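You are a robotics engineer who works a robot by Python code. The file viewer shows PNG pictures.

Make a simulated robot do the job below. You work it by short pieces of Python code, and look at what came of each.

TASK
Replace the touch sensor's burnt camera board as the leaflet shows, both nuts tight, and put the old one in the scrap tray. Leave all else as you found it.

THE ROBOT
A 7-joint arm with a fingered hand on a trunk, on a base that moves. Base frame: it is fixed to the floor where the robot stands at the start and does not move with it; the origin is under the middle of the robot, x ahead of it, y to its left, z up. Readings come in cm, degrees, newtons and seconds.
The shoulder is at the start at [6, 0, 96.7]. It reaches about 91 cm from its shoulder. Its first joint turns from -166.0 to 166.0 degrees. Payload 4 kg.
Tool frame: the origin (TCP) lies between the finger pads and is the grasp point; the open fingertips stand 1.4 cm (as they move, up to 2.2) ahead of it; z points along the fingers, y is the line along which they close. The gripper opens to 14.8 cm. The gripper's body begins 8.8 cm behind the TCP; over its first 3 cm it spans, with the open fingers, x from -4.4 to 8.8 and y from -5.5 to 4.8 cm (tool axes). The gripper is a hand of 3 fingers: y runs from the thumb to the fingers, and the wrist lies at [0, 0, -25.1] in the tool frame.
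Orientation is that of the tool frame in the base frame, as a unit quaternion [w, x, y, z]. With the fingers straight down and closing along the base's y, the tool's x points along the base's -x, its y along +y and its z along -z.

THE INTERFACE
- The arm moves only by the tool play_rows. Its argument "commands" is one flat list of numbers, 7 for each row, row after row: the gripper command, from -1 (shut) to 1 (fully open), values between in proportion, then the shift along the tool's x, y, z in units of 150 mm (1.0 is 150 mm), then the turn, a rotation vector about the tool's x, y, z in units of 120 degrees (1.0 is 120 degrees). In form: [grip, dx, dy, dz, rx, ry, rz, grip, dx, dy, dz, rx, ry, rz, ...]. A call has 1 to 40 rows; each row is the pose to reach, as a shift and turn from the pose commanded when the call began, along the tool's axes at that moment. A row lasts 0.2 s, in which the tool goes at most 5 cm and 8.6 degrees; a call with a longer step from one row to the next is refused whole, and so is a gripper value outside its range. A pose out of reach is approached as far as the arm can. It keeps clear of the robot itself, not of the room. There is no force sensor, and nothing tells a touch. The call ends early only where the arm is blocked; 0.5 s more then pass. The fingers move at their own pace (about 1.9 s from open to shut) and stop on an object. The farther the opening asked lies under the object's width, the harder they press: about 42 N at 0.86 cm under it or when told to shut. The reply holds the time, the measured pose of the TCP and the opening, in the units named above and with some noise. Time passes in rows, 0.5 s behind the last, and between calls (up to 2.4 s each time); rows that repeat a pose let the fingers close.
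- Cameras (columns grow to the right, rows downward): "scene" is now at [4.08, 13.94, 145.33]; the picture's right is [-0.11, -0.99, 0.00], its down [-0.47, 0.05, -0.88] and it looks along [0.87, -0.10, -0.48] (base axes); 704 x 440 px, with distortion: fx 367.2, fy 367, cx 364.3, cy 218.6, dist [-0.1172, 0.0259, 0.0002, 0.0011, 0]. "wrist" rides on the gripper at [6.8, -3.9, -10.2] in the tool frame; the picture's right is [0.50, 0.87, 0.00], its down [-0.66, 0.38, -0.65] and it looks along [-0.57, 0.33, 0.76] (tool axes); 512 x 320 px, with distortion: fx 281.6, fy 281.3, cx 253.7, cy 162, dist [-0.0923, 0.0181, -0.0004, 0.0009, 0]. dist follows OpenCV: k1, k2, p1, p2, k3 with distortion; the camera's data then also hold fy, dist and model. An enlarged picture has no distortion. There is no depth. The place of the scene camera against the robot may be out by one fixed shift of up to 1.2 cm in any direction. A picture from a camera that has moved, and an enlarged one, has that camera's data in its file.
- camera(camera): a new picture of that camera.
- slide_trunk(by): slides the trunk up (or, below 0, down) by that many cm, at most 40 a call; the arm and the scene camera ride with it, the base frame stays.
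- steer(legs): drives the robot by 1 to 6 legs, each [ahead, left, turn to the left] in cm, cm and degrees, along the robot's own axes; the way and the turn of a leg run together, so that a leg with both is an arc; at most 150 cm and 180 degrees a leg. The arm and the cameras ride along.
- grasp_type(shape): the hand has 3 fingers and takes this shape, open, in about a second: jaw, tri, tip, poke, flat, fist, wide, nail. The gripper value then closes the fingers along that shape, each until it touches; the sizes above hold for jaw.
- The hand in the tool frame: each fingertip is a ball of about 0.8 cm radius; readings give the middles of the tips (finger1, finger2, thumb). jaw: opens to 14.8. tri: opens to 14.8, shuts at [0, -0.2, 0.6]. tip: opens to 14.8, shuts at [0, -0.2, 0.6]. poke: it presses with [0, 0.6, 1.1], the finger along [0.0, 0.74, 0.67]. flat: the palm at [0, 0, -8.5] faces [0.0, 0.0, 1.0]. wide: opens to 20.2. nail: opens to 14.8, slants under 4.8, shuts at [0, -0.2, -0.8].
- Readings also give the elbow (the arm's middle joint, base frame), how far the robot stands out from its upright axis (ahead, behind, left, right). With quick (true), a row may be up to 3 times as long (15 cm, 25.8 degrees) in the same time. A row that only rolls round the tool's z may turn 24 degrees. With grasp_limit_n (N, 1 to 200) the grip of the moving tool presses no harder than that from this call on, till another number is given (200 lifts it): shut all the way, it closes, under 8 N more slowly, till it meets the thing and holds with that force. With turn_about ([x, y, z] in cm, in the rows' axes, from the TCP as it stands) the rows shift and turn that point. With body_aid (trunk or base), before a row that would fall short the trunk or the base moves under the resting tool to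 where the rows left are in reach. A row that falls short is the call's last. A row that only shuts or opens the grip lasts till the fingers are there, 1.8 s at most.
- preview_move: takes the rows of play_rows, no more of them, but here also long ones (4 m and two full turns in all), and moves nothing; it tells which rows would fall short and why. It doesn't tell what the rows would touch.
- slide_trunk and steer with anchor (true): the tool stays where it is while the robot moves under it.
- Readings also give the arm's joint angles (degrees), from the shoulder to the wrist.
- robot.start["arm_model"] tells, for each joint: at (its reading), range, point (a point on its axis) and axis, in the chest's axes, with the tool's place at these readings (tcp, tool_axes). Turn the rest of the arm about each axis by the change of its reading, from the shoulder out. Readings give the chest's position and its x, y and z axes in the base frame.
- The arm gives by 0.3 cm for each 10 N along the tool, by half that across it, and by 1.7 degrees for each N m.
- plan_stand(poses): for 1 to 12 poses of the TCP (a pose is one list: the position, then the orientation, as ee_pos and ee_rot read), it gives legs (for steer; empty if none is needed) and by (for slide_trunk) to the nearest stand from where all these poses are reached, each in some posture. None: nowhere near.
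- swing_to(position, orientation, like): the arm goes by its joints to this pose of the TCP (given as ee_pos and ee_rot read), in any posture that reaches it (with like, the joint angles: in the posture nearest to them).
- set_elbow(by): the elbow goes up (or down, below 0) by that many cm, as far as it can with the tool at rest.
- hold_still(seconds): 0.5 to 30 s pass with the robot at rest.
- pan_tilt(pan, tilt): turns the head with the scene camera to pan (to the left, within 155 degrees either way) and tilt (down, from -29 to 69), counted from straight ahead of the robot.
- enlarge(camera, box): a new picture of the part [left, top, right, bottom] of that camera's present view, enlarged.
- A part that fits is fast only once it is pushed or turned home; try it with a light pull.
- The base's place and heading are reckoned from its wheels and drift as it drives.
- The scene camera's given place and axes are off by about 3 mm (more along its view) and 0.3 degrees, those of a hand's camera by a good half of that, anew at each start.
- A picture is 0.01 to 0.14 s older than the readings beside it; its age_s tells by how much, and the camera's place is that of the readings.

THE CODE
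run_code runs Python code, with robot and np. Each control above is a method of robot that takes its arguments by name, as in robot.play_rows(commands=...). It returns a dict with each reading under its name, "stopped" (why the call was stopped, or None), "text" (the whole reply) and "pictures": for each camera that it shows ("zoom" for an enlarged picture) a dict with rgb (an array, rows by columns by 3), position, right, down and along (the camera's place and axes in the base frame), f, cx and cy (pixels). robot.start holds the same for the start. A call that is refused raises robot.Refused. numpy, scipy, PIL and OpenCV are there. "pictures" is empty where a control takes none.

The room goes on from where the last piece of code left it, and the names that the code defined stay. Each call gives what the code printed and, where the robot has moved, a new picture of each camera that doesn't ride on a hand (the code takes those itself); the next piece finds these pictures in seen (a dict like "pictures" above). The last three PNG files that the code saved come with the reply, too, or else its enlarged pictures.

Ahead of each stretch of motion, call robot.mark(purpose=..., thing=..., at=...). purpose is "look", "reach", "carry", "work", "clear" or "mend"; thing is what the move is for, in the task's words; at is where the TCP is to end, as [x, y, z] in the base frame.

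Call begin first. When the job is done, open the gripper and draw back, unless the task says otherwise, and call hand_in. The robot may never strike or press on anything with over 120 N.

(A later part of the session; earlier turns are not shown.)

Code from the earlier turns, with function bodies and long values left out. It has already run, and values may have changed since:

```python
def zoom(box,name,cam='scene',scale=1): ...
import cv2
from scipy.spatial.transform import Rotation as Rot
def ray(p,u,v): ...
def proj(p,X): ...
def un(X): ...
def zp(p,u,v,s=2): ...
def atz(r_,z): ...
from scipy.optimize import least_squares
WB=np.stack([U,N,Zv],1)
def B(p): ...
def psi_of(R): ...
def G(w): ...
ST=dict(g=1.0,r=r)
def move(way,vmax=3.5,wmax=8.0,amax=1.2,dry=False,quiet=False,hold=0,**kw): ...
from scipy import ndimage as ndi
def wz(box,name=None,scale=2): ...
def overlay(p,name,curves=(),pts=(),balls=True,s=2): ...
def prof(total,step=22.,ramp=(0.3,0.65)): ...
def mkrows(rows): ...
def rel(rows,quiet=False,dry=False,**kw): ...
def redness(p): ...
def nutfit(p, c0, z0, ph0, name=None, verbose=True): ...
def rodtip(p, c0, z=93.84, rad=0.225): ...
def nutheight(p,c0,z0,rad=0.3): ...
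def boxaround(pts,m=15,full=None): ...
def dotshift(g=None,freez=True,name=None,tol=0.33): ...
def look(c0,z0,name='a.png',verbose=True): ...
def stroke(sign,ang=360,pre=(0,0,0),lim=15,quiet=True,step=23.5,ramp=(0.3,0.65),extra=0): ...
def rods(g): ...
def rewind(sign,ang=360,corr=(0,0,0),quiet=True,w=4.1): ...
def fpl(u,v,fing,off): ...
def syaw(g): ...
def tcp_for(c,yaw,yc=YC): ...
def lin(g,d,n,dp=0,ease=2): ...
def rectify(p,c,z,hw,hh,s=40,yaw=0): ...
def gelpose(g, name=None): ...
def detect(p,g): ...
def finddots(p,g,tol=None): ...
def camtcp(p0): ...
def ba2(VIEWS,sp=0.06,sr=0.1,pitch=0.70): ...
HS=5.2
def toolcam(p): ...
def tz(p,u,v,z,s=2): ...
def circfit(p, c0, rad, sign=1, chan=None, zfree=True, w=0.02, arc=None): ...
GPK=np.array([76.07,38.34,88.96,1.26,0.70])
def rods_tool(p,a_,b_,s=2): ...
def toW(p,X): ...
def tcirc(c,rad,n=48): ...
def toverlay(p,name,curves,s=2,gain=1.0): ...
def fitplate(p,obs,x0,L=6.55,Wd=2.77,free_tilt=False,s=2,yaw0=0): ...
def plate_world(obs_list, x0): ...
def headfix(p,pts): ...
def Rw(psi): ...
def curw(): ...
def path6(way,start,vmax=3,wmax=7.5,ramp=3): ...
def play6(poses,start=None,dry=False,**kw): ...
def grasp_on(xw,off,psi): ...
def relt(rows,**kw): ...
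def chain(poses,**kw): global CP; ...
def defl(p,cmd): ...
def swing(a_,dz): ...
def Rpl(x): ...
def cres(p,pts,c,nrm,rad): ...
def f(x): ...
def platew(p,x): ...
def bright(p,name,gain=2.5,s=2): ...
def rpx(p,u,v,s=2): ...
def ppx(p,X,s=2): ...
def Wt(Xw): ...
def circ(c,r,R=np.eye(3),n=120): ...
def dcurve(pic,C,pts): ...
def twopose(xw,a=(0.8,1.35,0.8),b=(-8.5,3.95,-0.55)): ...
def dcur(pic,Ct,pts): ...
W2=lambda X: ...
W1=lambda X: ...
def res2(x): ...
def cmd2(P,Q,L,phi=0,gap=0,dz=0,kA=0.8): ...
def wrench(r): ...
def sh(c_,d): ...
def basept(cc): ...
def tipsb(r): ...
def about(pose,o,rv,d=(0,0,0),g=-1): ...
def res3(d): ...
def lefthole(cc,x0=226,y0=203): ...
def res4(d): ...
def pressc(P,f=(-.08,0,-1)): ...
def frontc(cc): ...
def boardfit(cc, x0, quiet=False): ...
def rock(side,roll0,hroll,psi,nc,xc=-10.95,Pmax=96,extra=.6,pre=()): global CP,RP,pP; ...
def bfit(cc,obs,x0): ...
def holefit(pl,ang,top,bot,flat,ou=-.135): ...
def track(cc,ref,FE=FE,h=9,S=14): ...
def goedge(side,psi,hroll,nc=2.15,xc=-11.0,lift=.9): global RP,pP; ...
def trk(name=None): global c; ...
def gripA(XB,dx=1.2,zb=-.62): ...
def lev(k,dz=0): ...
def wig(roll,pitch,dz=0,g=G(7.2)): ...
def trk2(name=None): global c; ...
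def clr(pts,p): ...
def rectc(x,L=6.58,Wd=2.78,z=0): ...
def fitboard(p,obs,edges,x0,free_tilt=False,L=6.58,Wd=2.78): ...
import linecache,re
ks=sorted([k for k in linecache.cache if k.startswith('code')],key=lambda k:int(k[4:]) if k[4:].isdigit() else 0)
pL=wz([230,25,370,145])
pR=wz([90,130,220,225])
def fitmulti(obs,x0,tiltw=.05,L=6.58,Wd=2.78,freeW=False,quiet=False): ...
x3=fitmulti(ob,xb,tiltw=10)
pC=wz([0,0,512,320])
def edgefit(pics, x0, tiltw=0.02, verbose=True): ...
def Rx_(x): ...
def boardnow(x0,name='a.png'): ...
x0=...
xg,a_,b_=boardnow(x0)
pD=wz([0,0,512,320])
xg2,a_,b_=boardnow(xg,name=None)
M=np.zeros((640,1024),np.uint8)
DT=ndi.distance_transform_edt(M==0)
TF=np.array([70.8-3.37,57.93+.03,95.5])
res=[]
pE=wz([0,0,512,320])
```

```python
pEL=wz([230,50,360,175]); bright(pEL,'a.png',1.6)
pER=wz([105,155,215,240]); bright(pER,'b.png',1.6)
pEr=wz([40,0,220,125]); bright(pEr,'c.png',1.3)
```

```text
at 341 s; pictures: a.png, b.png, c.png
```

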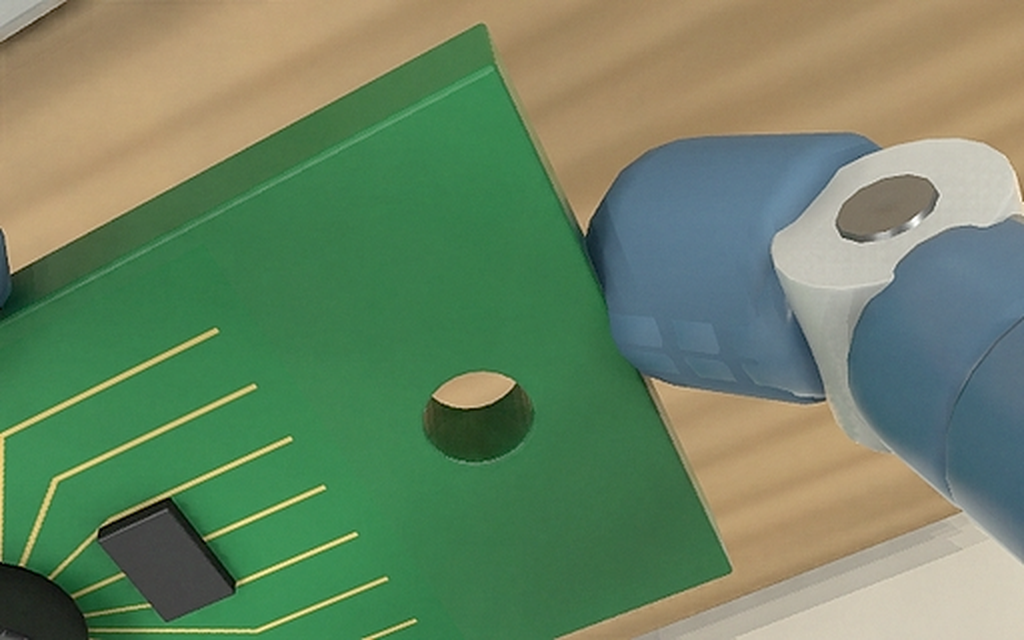

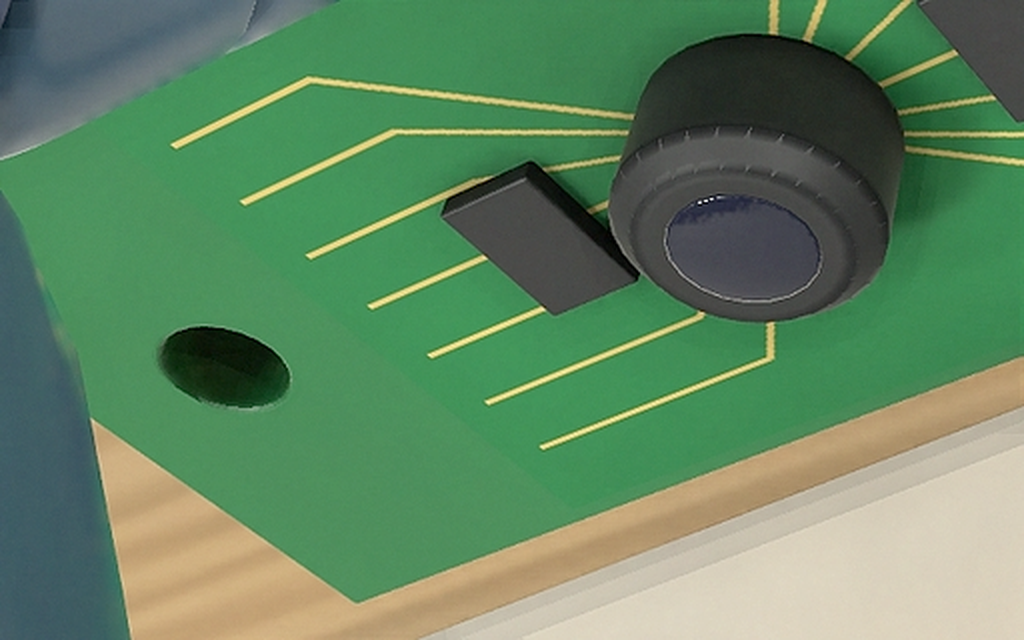

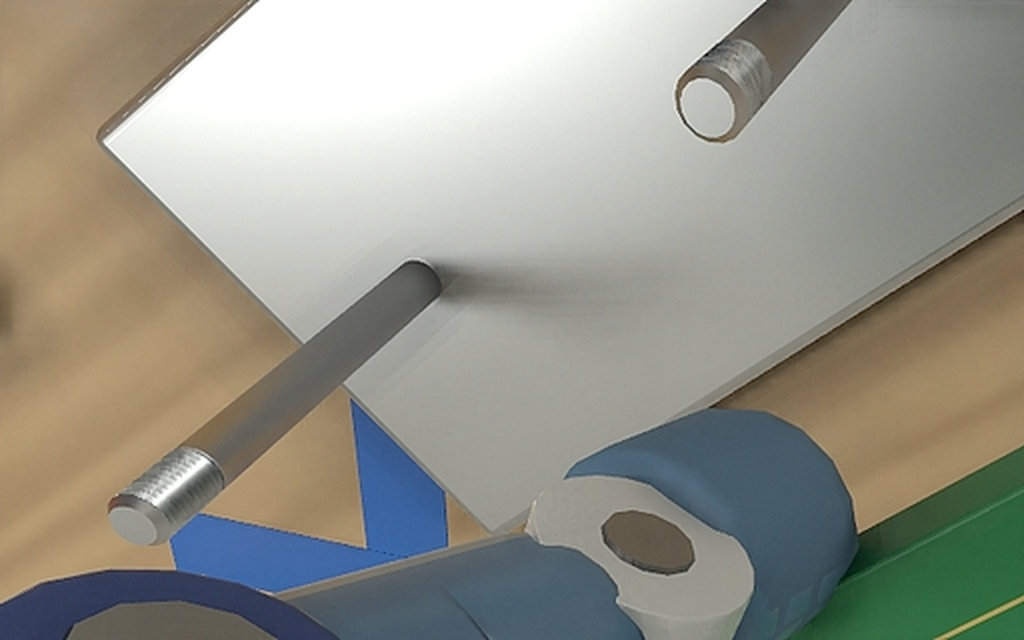

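```python
def onboard(p,px,x):
    o,d=ray(toolcam(p),(px[0]+.5)/2-.5,(px[1]+.5)/2-.5); R=Rx_(x); o=(o-x[:3])@R; d=d@R; return o-d*o[2]/d[2]
TL=np.array([onboard(pL,px,x3) for px in [(202,340),(237,395),(270,447),(302,495),(331,542),(360,586),(388,629)]])
TRr=np.array([onboard(pR,px,x3) for px in [(344,129),(398,179),(451,226),(500,270),(548,314),(594,355),(638,396)]])
print(TL[:,:2].round(2).tolist(),TRr[:,:2].round(2).tolist())
ob=[(pEL,(1,-1),(497,64)),(pEL,(1,1),(732,572)),(pEL,'hL',(478,417)),(pER,'hR',(225,367)),(pER,(-1,1),(358,603)),(pEL,'eF',(0,322)),(pER,'eB',(1020,358))]
xa=fitmulti(ob,xg2)
ob2=[(pEL,tuple(X),px) for X,px in zip(TL,[(218,330),(256,386),(292,438),(325,487),(357,534),(387,579),(416,621)])]+[(pER,tuple(X),px) for X,px in zip(TRr,[(174,146),(243,203),(307,256),(370,307),(429,356),(486,403),(541,447)])]
xb2=fitmulti(ob2,xg2); xE=fitmulti(ob+ob2,xg2,quiet=True); print(xE.round(2)); XE=platew(pEL,xE)
rl,rr_=rods_tool(pEr,(708,108),(133,524)); print(rl,rr_,toW(pEr,rl),toW(pEr,rr_))
print('at z94',un(atz(zp(pEr,708,108),94)),un(atz(zp(pEr,133,524),94)))
```

```text
[[3.68, -1.85], [3.67, -1.22], [3.67, -0.6], [3.67, 0.02], [3.66, 0.65], [3.67, 1.27], [3.67, 1.91]] [[-3.71, -1.87], [-3.72, -1.24], [-3.71, -0.61], [-3.71, -0.0], [-3.72, 0.63], [-3.71, 1.25], [-3.73, 1.89]]
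fit [-3.02 -1.72 -0.   30.86 -0.54  0.5 ] res [-0.61 -0.01  0.22  0.03  0.68  0.11  0.32 -0.08 -0.56  0.15 -0.22  0.49]
fit [-3.03 -1.73 -0.03 30.7  -0.28  0.56] res [ 0.09 -0.07  0.   -0.02 -0.23  0.28  0.23  0.05 -0.26  0.11 -0.   -0.31  0.17 -0.02 -0.01 -0.06 -0.28 -0.02  0.38  0.13 -0.12 -0.18  0.07  0.01  0.07 -0.22
 -0.11  0.32]
[-3.02 -1.73 -0.03 30.72 -0.22  0.61]
centre [67.21 63.89 99.97] roll,pitch,yaw [ 0.39  0.53 -0.99] hL [ 62.02  63.98 100.02] hR [72.41 63.8  99.92]
[ 1.27 -6.16  5.99] [ -7.73 -11.38   5.99] [65.7  57.94 93.93] [76.1  57.87 93.94]
at z94 [65.67 57.94 94.  ] [76.05 57.88 94.  ]
at 341 s; pictures: none, as the robot has not moved
```

```python
RL=np.array([65.69,57.94,93.95]); RR=np.array([76.08,57.87,93.95]); yawR=np.degrees(np.arctan2(*(RR-RL)[1::-1]))
def tool_for(xt,c,yaw):
    Rt=Rot.from_euler('z',yaw,degrees=True).as_matrix()@Rw(180)@Rx_(xt).T
    return np.array(c,float)-Rt@xt[:3],Rt
pH,RH=tool_for(xE,(RL+RR)/2+[0,0,.9+.4],yawR); print(pH,psi_of(WB@RH))
CP=(un(pEr['t']),WB.T@pEr['R']); print(CP[0],curw()[0])
FE=dict(pic=pEr,full=pE)
ps=path6([(pH+[-.8,1.3,1.7],RH,-1),(pH,RH,-1)],(*CP,-1),vmax=2.2,wmax=5,ramp=3)
r=chain(ps)
pF=wz([0,0,512,320]); bright(pF,'w.png',1.6)
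pFL=wz([262,112,312,152]); bright(pFL,'a.png',1.8)
Zc=zoom([325,160,425,250],'c.png',scale=2)
```

```text
[67.41 57.87 95.18] 210.33447554971798
[63.74 63.9  99.93] [63.74 63.9  99.93]
t 342.4 tcp [67.38 57.85 95.19] psi 210.37 tilt [0.65 0.02] w 6.07 q [31.7, 45.6, 31.7, 84.6, -27.2, 57.4, -22.8] tips [[3.17, 1.78, 0.54], [-3.33, 1.91, 0.47], [0.03, -3.76, 0.6]] chestz 113.69
at 342 s; pictures: scene, w.png, a.png, c.png
```

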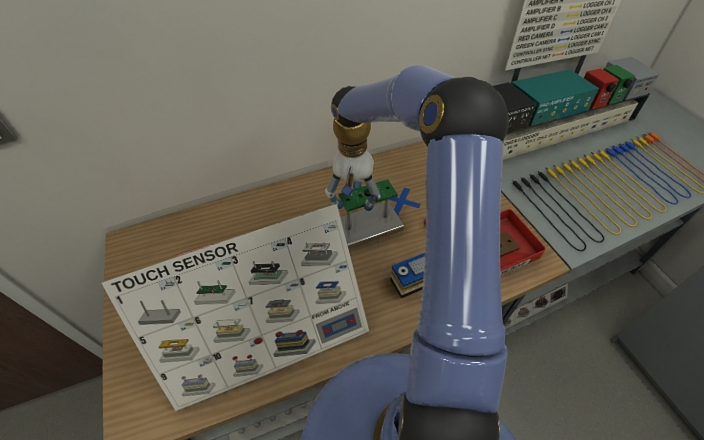

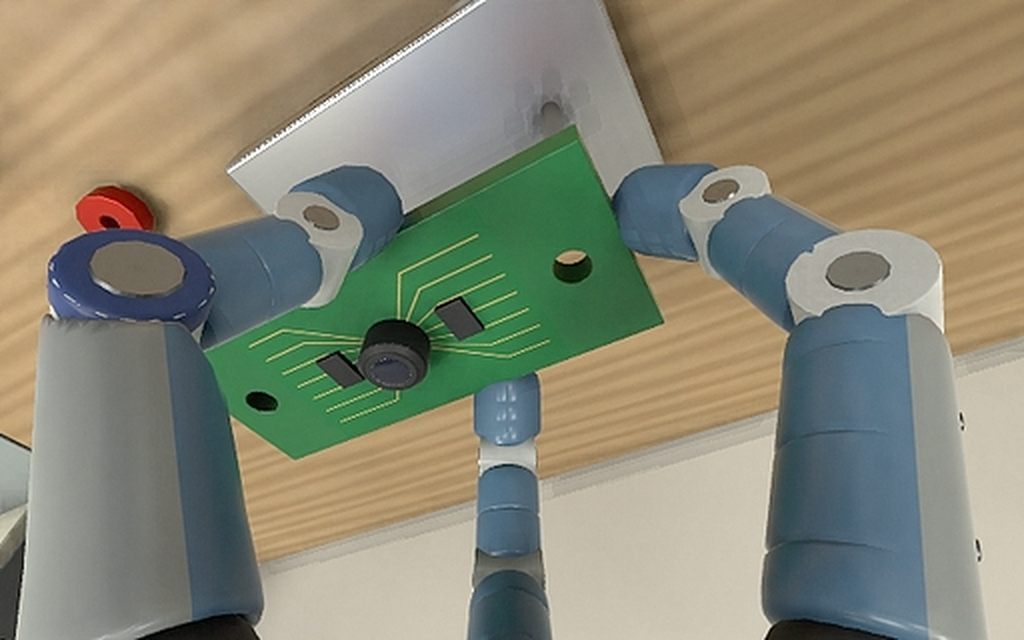

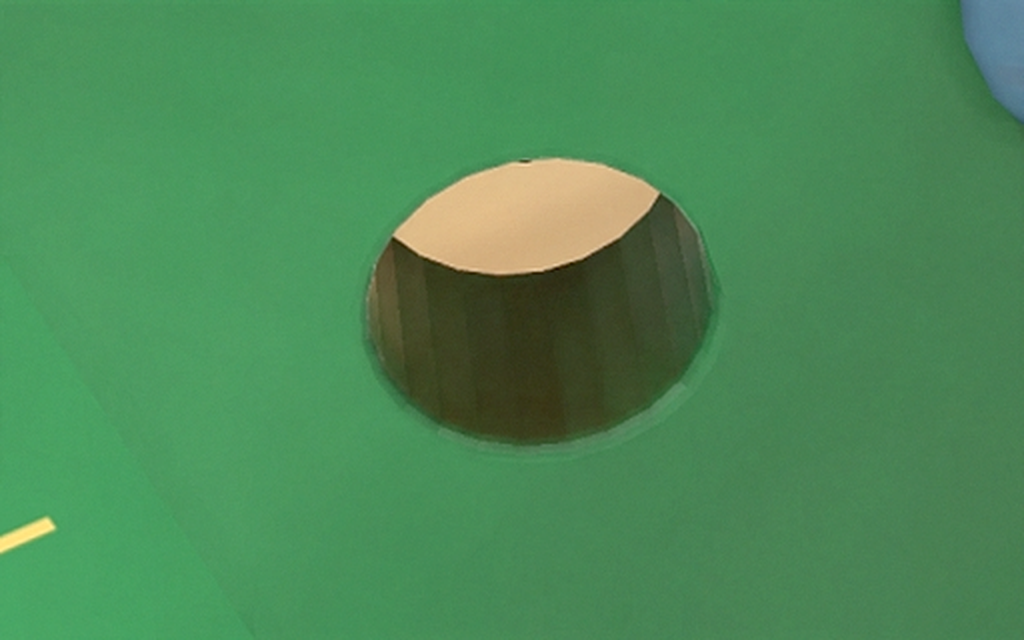

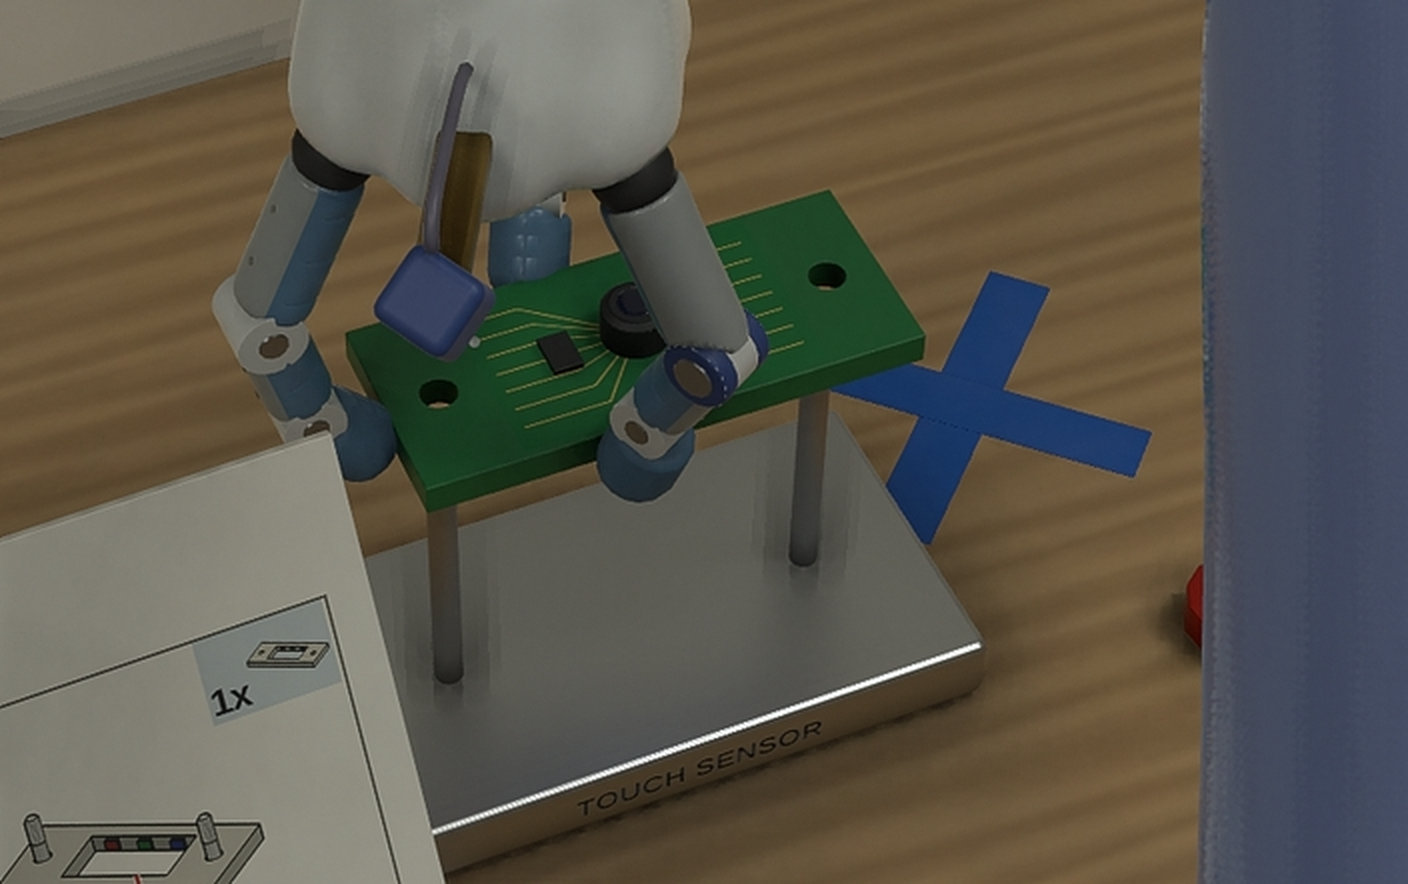

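```python
def tracefit(x0,pics,verbose=True):
    # align the yellow traces with those of the reference pictures
    def yel(p,s):
        a=p['rgb'].astype(float)+8; return ndi.gaussian_filter(np.clip(a[...,0]/a[...,1]-.55,0,.4),s)
    x=np.array(x0[:6],float)
    for s in (3,1.3):
        Ys=[yel(p,s*p['f']/1000) for p in pics]
        def cost(x):
            R=Rx_(x); c=0
            for p,Y,P_ in zip(pics,Ys,TRP):
                px=proj(toolcam(p),P_@R.T+x[:3]); c-=ndi.map_coordinates(Y,px.T[::-1],order=3,mode='constant',prefilter=False).mean()
            return c
        from scipy.optimize import minimize
        sc=np.array([.05,.05,.05,.4,.6,.6]); o=minimize(lambda d:cost(x+d*sc),np.zeros(6),method='Powell',options=dict(xtol=1e-2,ftol=1e-6)); x=x+o.x*sc
    if verbose: print('traces',x.round(2),round(o.fun,3))
    return x
TRP=[]
for p in (pEL,pER):
    a=p['rgb'].astype(float)+8; m=(a[...,0]/a[...,1]>.92)&(a[...,2]/a[...,1]<.7); vv,uu=np.nonzero(m)
    P_=np.array([onboard(p,(2*u+.5,2*v+.5),xE) for u,v in zip(uu,vv)]); k=(abs(P_[:,0])<3.8)&(abs(P_[:,1])<2.0)&(np.hypot(P_[:,0],P_[:,1])>1.3); TRP.append(P_[k]); print(k.sum())
print(tracefit(xE,[pEL,pER]).round(2),xE.round(2))
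xF=tracefit(xE,[wz([230,50,360,175]),wz([105,155,215,240])]); XF=platew(pF,xF)
def wc(c,r): return circ(np.array(c,float),r)
BC=[un(atz(zp(pEr,*px),84.39)) for px in [(103,143),(492,531)]]; print(BC)
pFb=wz([105,0,345,110])
cur_=[wc([*RL[:2],84.39],.39),wc([*RR[:2],84.39],.39),np.array([[*RL[:2],84.39],RL]),wc(BC[0],.05)]
def ov2(p,name,curves,gain=1.6,s=2):
    q=dict(p); q['rgb']=np.clip(p['rgb']*gain,0,255).astype(np.uint8); overlay(q,name,curves,balls=False,s=s)
ov2(pFb,'b.png',cur_,1.4)
R=Rx_(xF); hT=circ(xF[:3]+R@[HS,0,0],.49,R); hB=circ(xF[:3]+R@[HS,0,.9],.49,R)
ov2(pFL,'a.png',[wc(RL,.3),wc(RL-[0,0,.09],.39),np.array([toW(pFL,X) for X in hT]),np.array([toW(pFL,X) for X in hB])])
pFc=wz([255,35,305,85]); ov2(pFc,'c.png',cur_,1.6)
```

```text
1391
2474
traces [-3.01 -1.73 -0.04 30.6  -0.18  0.79] -0.582
[-3.01 -1.73 -0.04 30.6  -0.18  0.79] [-3.02 -1.73 -0.03 30.72 -0.22  0.61]
traces [-3.   -1.73 -0.04 30.76 -0.08  0.73] -0.565
centre [70.84 57.86 95.27] roll,pitch,yaw [ 0.07  0.13 -0.46] hL [65.64 57.91 95.28] hR [76.04 57.82 95.26]
[array([78.99, 53.36, 84.39]), array([79.03, 62.42, 84.39])]
at 342 s; pictures: b.png, a.png, c.png
```

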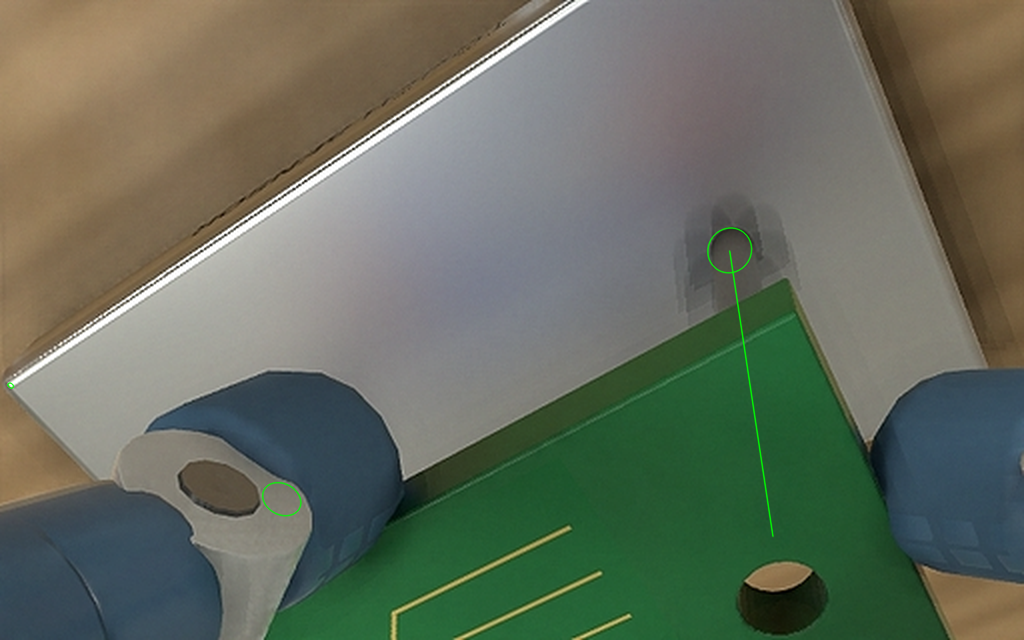

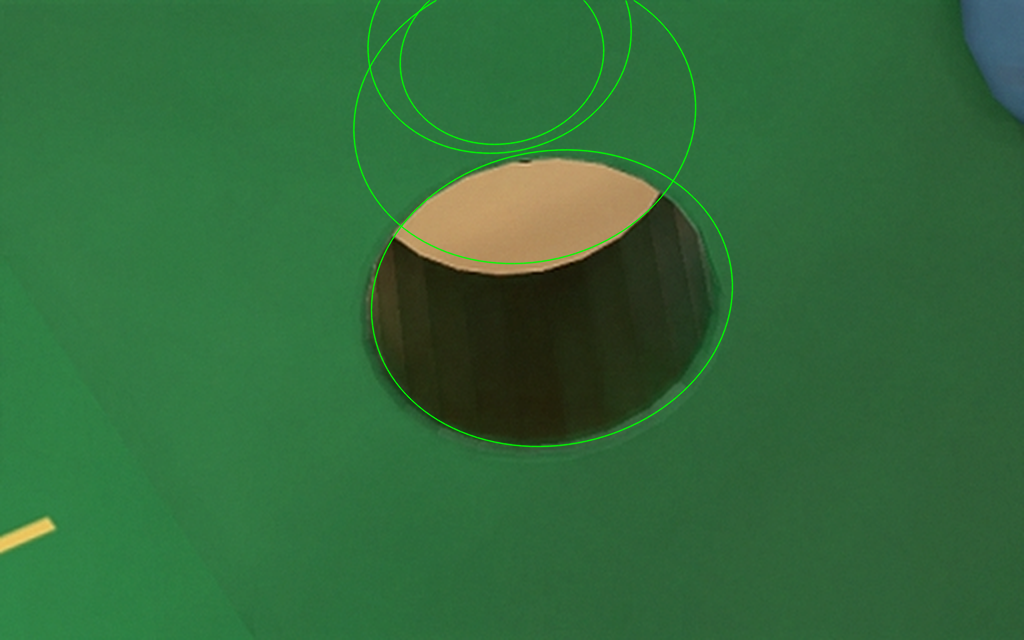

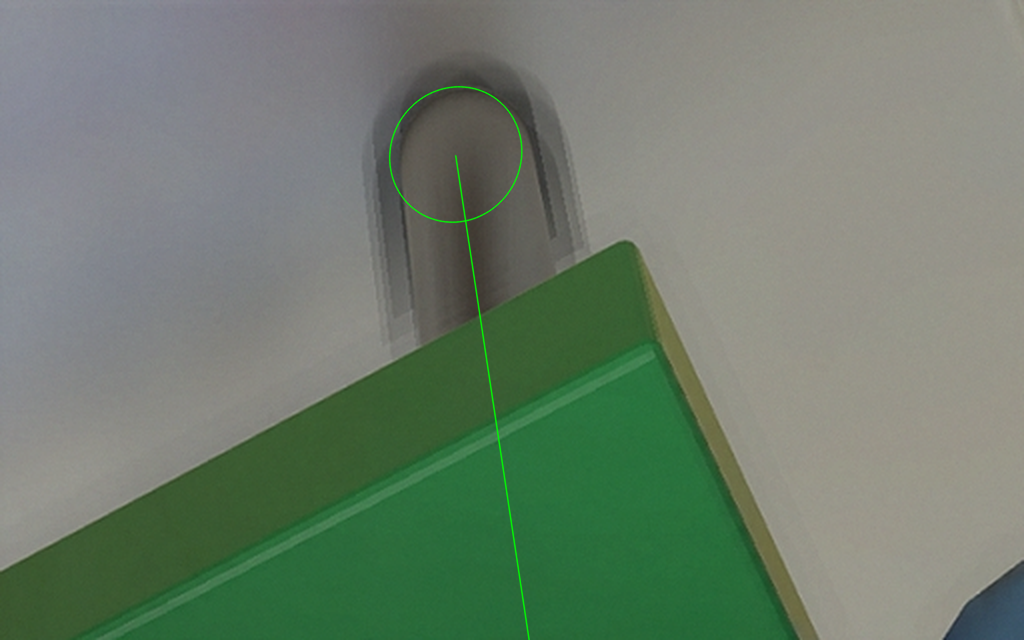

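```python
P0,R0=CP; e=np.array([.01,.06,0])
r=chain([(P0+e+[0,0,-dz],R0,-1) for dz in (.1,.3,.5,.75,1.0,1.2)]); wrench(r)
a=wz([230,50,360,175]); b=wz([105,155,215,240]); xG=tracefit(xF,[a,b]); platew(a,xG)
bright(a,'a.png',1.6); bright(b,'b.png',1.8)
```

```text
t 344.0 tcp [67.35 57.96 93.99] psi 210.37 tilt [0.65 0.02] w 6.07 q [31.3, 46.8, 31.1, 84.5, -27.6, 56.3, -22.6] tips [[3.17, 1.78, 0.54], [-3.33, 1.91, 0.47], [0.03, -3.76, 0.6]] chestz 113.69  
F on env [ 5. -2. -0.] M [-0.14  0.02 -0.02]
traces [-3.   -1.74 -0.04 30.76 -0.08  0.56] -0.567
centre [70.81 57.98 94.07] roll,pitch,yaw [ 0.04 -0.06 -0.52] hL [65.61 58.02 94.06] hR [76.01 57.93 94.07]
at 344 s; pictures: scene, a.png, b.png
```

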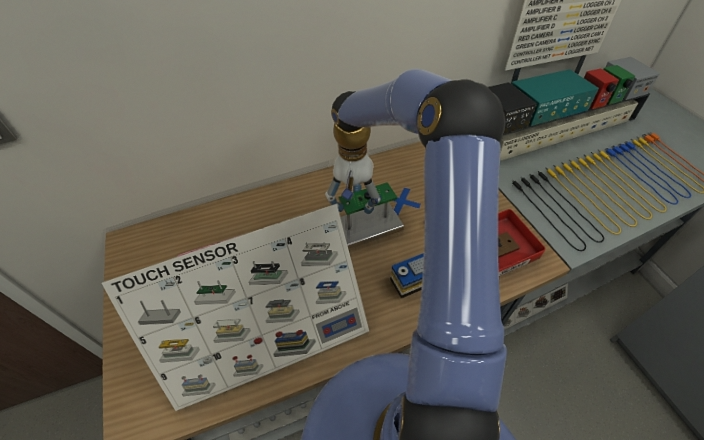

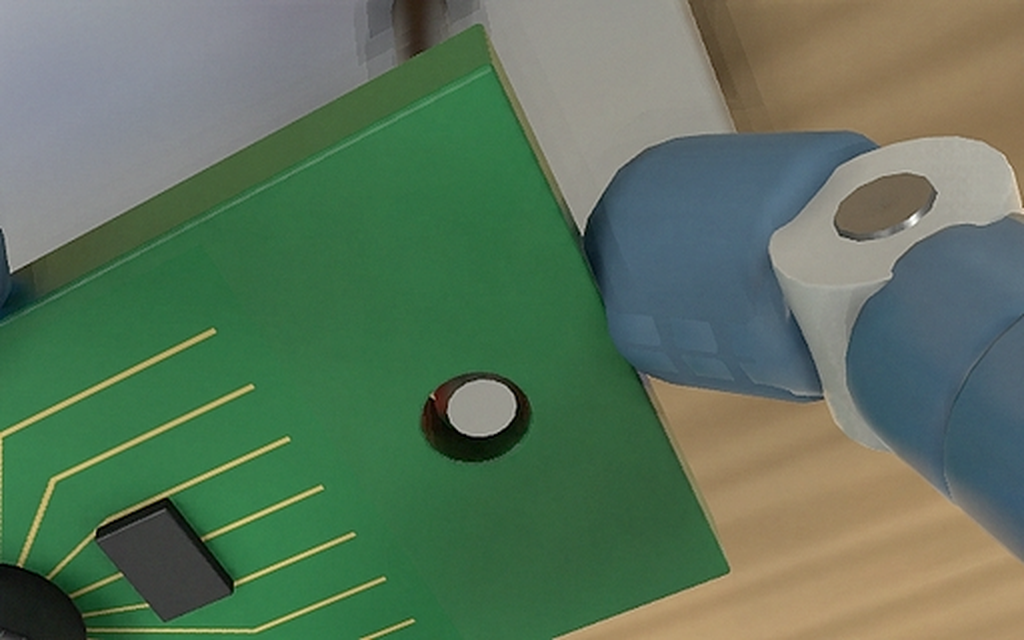

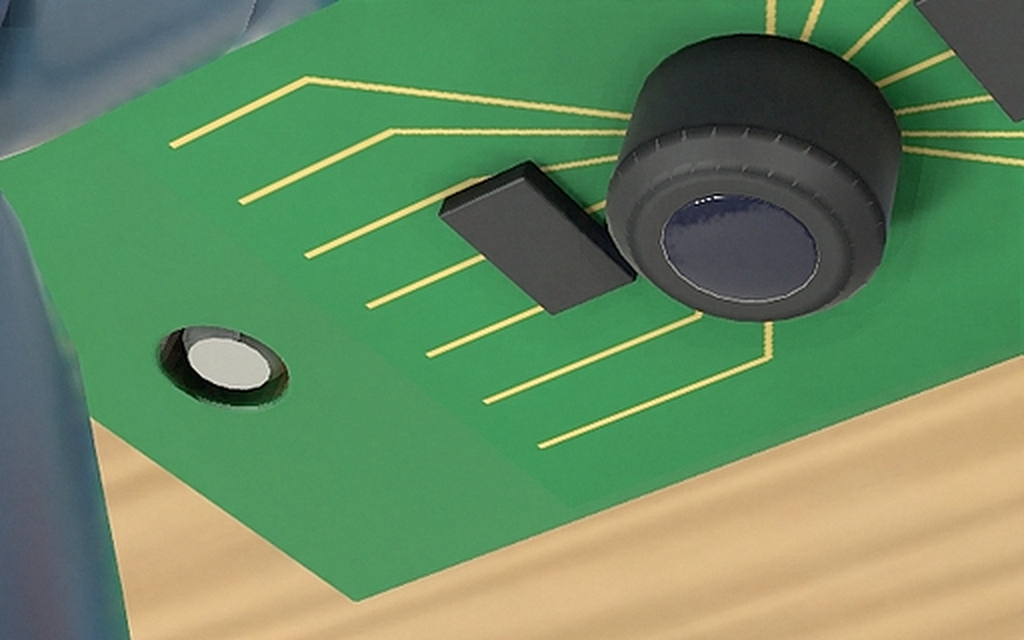

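```python
P0,R0=CP
r=chain([(P0+[-.02,0,-dz],R0,-1) for dz in (.25,.7,1.3,2.0,2.7,3.3,3.6)]); wrench(r)
a=wz([230,50,360,175]); b=wz([105,155,215,240]); xH=tracefit(xG,[a,b]); platew(a,xH)
if np.abs(xH[:3]-xG[:3]).max()<.1 and np.abs(xH[3:]-xG[3:]).max()<1.2:
    P0,R0=CP; D=P0[2]-85.82
    r=chain([(P0+[0,0,-D*k],R0,-1) for k in (.06,.18,.35,.53,.7,.85,.95,1)]); wrench(r)
    a=wz([230,50,360,175]); b=wz([105,155,215,240]); xH=tracefit(xH,[a,b]); platew(a,xH)
pH_=wz([0,0,512,320]); bright(pH_,'w.png',1.6); Zc=zoom([325,160,425,250],'c.png',scale=2)
```

```text
t 345.9 tcp [67.39 58.02 90.44] psi 210.37 tilt [0.65 0.02] w 6.11 q [30.2, 50.0, 29.3, 85.2, -29.1, 52.3, -21.5] tips [[3.23, 1.67, 0.64], [-3.33, 1.91, 0.47], [0.02, -3.8, 0.5]] chestz 113.69  
F on env [ 0. -6. -2.] M [-0.14  0.02 -0.02]
traces [-3.05 -1.74 -0.05 30.49  0.12  0.34] -0.567
centre [70.9  58.06 90.53] roll,pitch,yaw [-0.17 -0.25 -0.15] hL [65.7  58.07 90.51] hR [76.1  58.04 90.55]
t 347.8 tcp [67.38 57.89 85.84] psi 210.37 tilt [0.65 0.02] w 6.1 q [28.7, 54.6, 26.9, 85.2, -30.8, 47.6, -20.4] tips [[3.15, 1.76, 0.52], [-3.33, 1.91, 0.47], [0.02, -3.8, 0.5]] chestz 113.69  
F on env [ 1.  3. -1.] M [-0.14  0.02 -0.02]
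traces [-3.08 -1.73 -0.04 30.26  0.14  0.75] -0.567
centre [70.91 57.95 85.92] roll,pitch,yaw [-0.17  0.16  0.06] hL [65.71 57.94 85.93] hR [76.11 57.95 85.9 ]
at 348 s; pictures: scene, w.png, c.png
```

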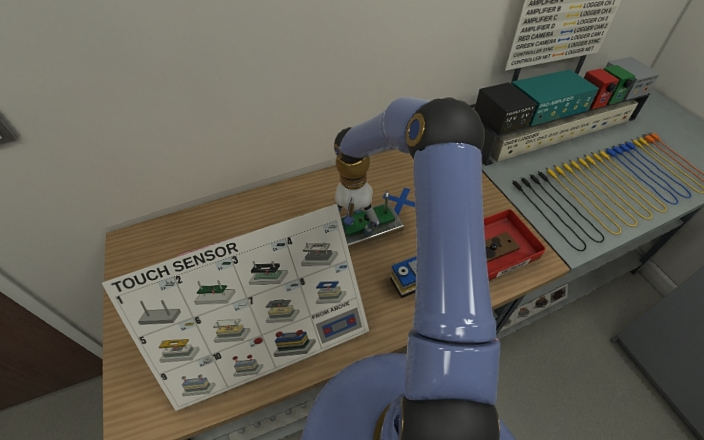

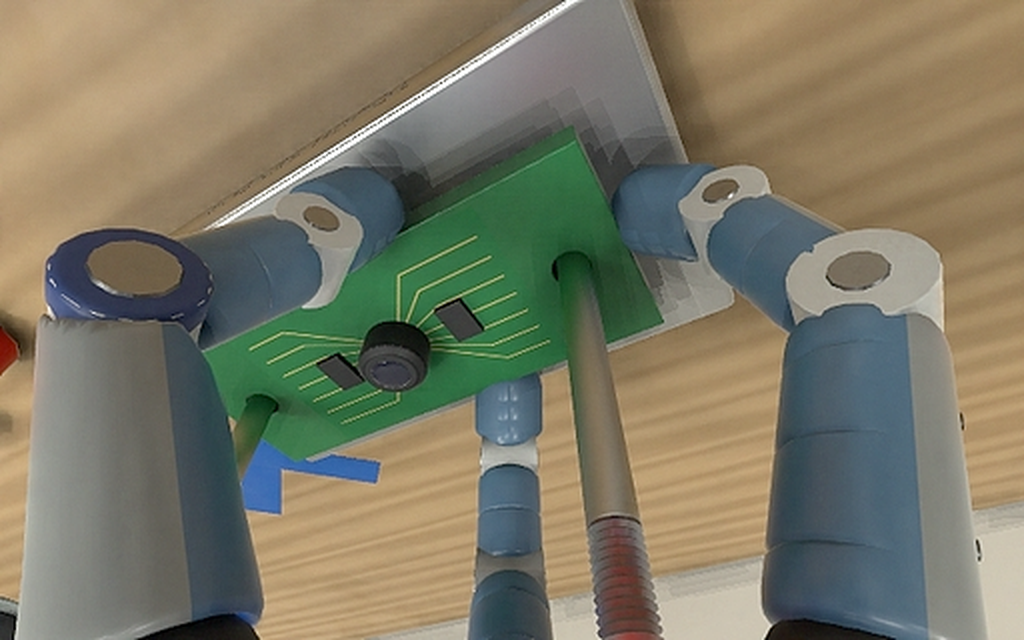

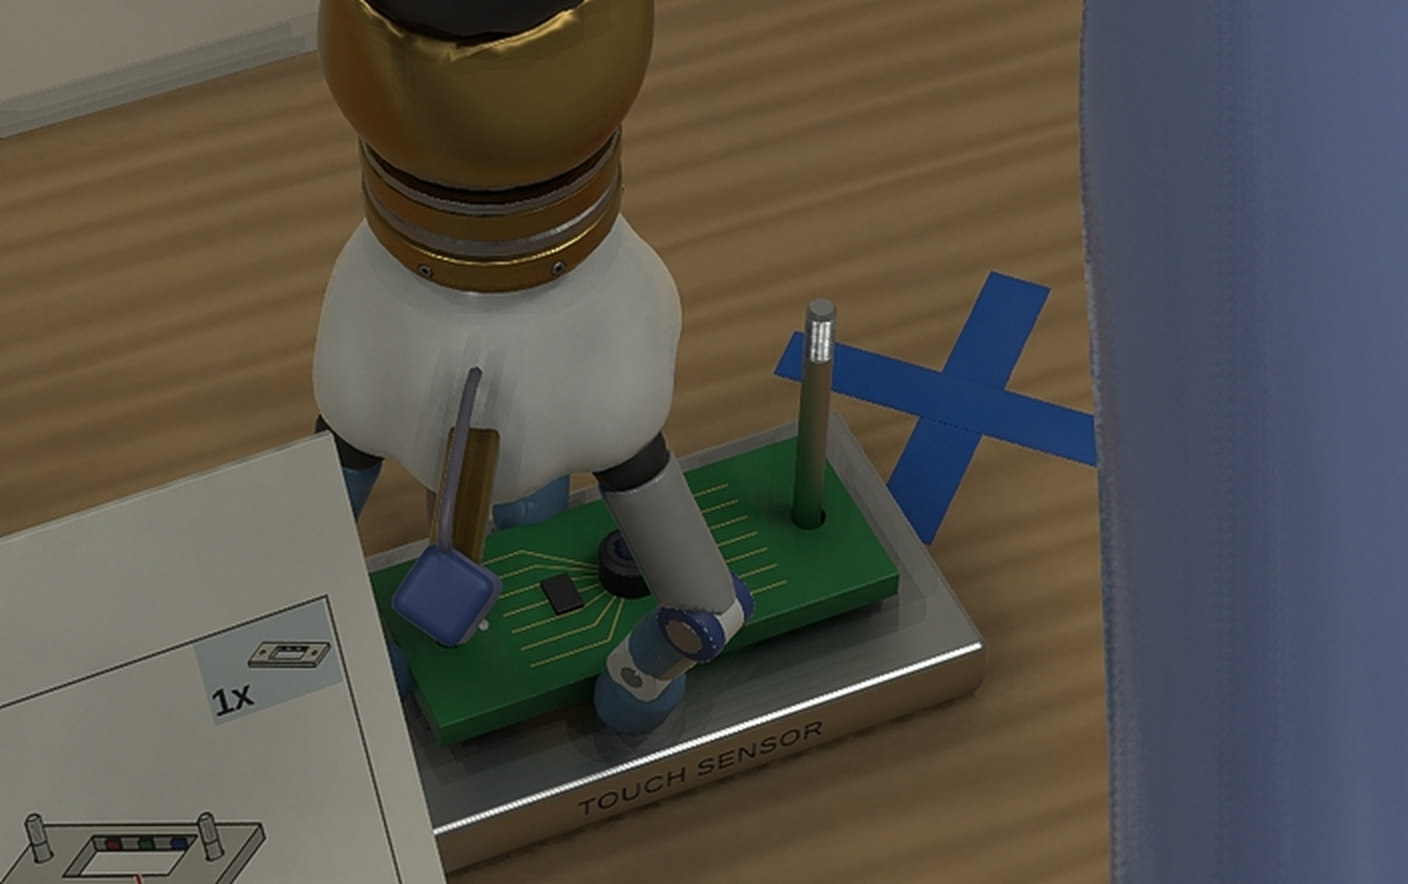

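```python
robot.mark(purpose='clear',thing='new camera board',at=list(map(float,B([67.4,57.9,96.0]))))
P0,R0=CP; g=G(7.9)
r=chain([(P0,R0,G(6.9)),(P0,R0,g)]+[(P0+[0,0,dz],R0,g) for dz in (.5,1.8,4.0,6.7,9.0,10.2)])
pI=wz([0,0,512,320]); bright(pI,'a.png',1.5)
ST['psi']=210.4
robot.mark(purpose='reach',thing='stack of plates',at=list(map(float,B([76.0,39.6,83.7]))))
r=move([(70.5,54.5,97.2,204,G(9)),(75,45,96,188,G(10.6)),(76.04,39.6,92.3,181.3,G(11))],vmax=3.5)
pJ=wz([0,0,512,320]); bright(pJ,'w.png',1.5); Zc=zoom([325,160,425,250],'c.png',scale=2)
```

```text
t 351.0 tcp [67.51 57.92 95.98] psi 210.37 tilt [0.65 0.02] w 7.81 q [30.9, 44.7, 30.4, 83.9, -25.5, 58.3, -24.1] tips [[4.06, 2.29, 0.58], [-3.93, 2.28, 0.62], [-0.04, -4.7, 0.49]] chestz 113.69  
t 353.2 tcp [76.02 39.51 92.47] psi 181.41 tilt [-0.19 -0.12] w 10.69 q [49.8, 28.1, 24.1, 120.0, -19.1, 35.7, -13.6] tips [[5.39, 3.12, 0.62], [-5.4, 2.99, 0.61], [-0.06, -6.21, 0.54]] chestz 113.74
at 353 s; pictures: scene, a.png, w.png, c.png
```

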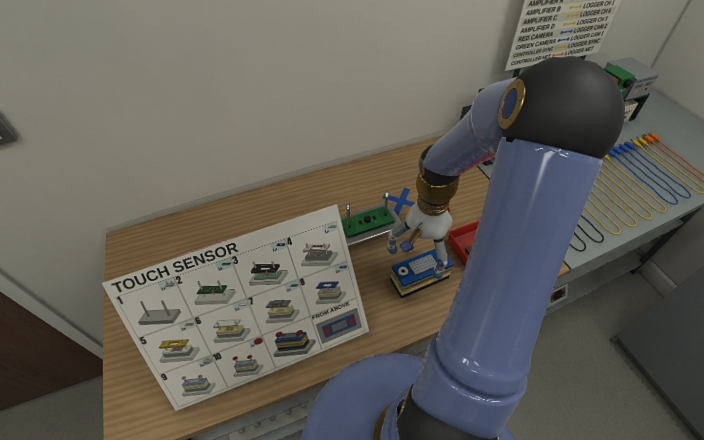

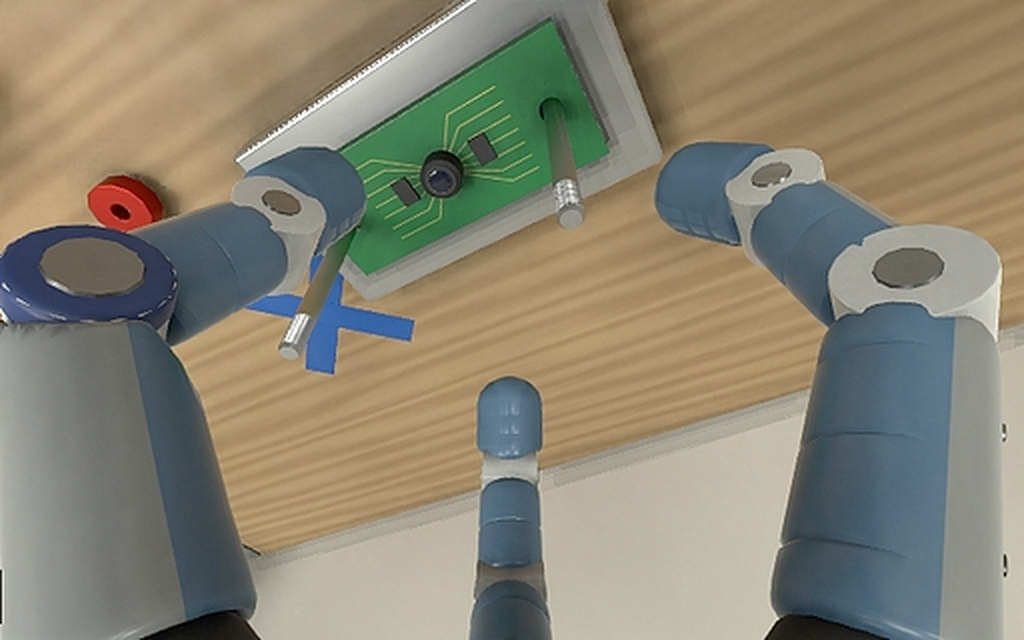

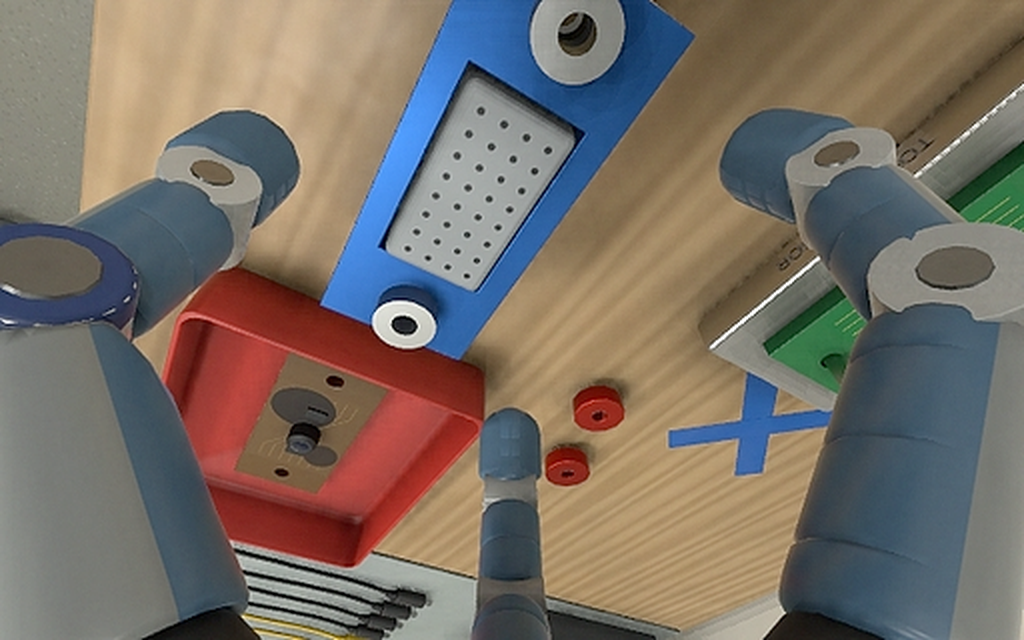

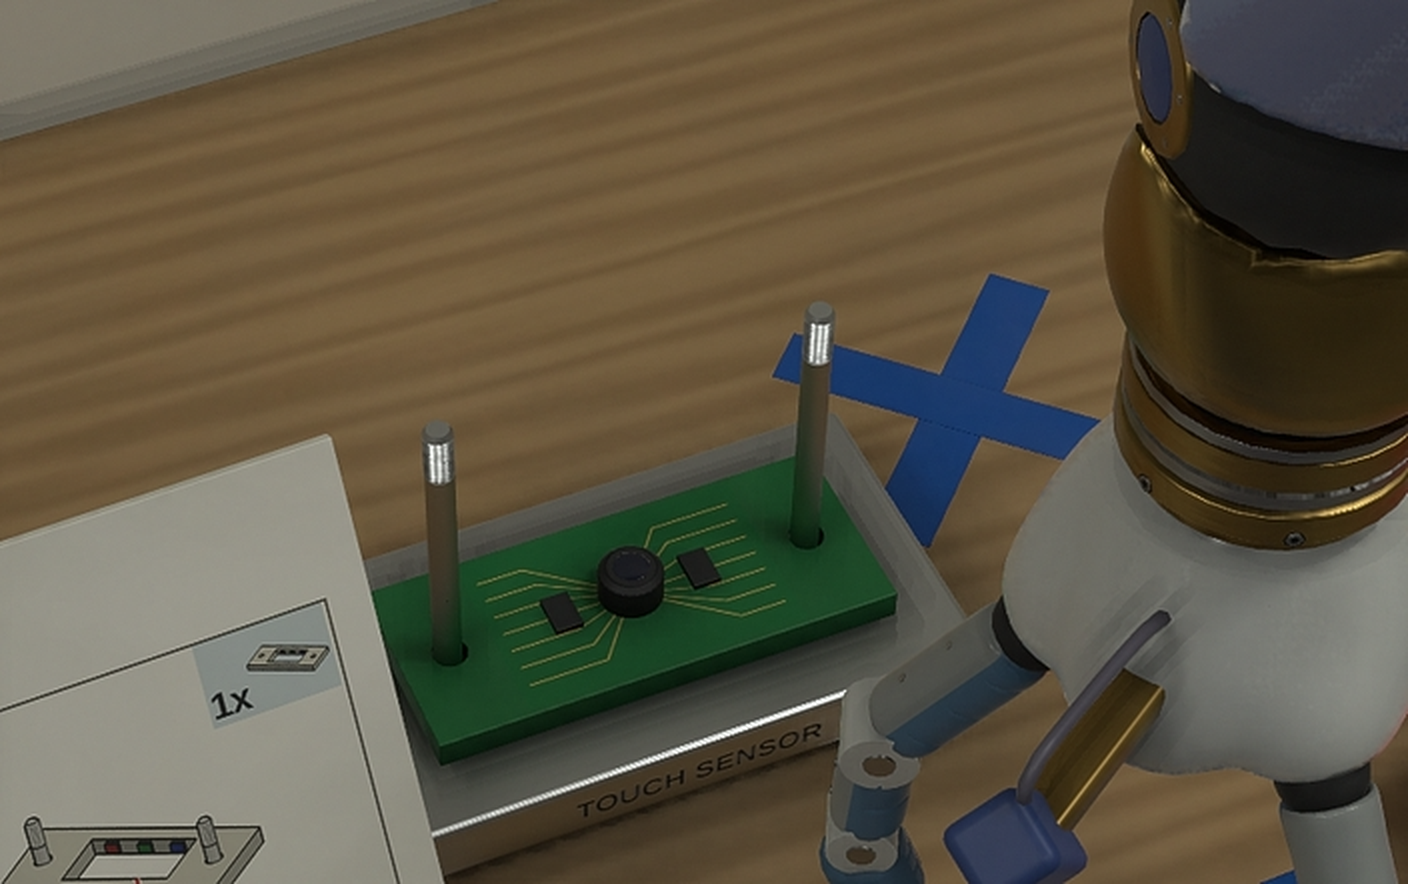

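```python
xs,ct,et=gelpose(GPK)
pJ1=wz([255,0,355,62]); bright(pJ1,'a.png',1.8)
pJ2=wz([150,130,245,190]); bright(pJ2,'b.png',1.3)
Zs=zoom([380,235,465,305],'c.png',scale=2)
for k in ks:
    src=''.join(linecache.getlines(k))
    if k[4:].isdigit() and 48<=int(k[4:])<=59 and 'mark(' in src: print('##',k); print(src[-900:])
```

```text
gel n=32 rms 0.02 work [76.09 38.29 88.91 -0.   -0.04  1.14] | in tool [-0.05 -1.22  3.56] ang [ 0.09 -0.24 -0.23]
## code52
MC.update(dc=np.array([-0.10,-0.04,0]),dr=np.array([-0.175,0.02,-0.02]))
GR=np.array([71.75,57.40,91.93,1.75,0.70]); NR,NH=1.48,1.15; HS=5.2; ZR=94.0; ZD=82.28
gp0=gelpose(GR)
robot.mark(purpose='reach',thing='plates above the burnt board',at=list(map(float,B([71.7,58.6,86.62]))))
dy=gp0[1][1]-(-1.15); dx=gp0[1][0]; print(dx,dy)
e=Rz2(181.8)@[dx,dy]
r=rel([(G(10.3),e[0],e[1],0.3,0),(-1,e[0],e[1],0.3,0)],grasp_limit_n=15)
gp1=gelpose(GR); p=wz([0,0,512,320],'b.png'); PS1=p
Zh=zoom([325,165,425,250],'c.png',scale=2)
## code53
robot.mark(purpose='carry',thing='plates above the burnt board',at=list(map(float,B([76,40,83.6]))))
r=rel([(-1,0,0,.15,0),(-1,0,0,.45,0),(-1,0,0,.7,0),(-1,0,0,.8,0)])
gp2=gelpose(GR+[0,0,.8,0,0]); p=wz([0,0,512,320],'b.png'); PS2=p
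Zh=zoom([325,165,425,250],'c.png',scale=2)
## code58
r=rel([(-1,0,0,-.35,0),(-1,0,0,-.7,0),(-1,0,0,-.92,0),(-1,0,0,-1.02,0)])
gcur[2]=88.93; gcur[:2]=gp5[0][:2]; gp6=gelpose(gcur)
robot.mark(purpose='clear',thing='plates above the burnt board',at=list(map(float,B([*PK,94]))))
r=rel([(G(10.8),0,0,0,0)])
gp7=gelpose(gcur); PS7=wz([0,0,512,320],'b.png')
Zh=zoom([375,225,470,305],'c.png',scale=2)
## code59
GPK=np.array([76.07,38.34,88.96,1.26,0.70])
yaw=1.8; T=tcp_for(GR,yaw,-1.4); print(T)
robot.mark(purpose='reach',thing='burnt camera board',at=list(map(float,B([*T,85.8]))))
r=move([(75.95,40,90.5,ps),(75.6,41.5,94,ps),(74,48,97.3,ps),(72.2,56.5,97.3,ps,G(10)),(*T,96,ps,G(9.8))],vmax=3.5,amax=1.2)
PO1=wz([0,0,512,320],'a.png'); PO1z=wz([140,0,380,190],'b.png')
at 353 s; pictures: a.png, b.png, c.png
```

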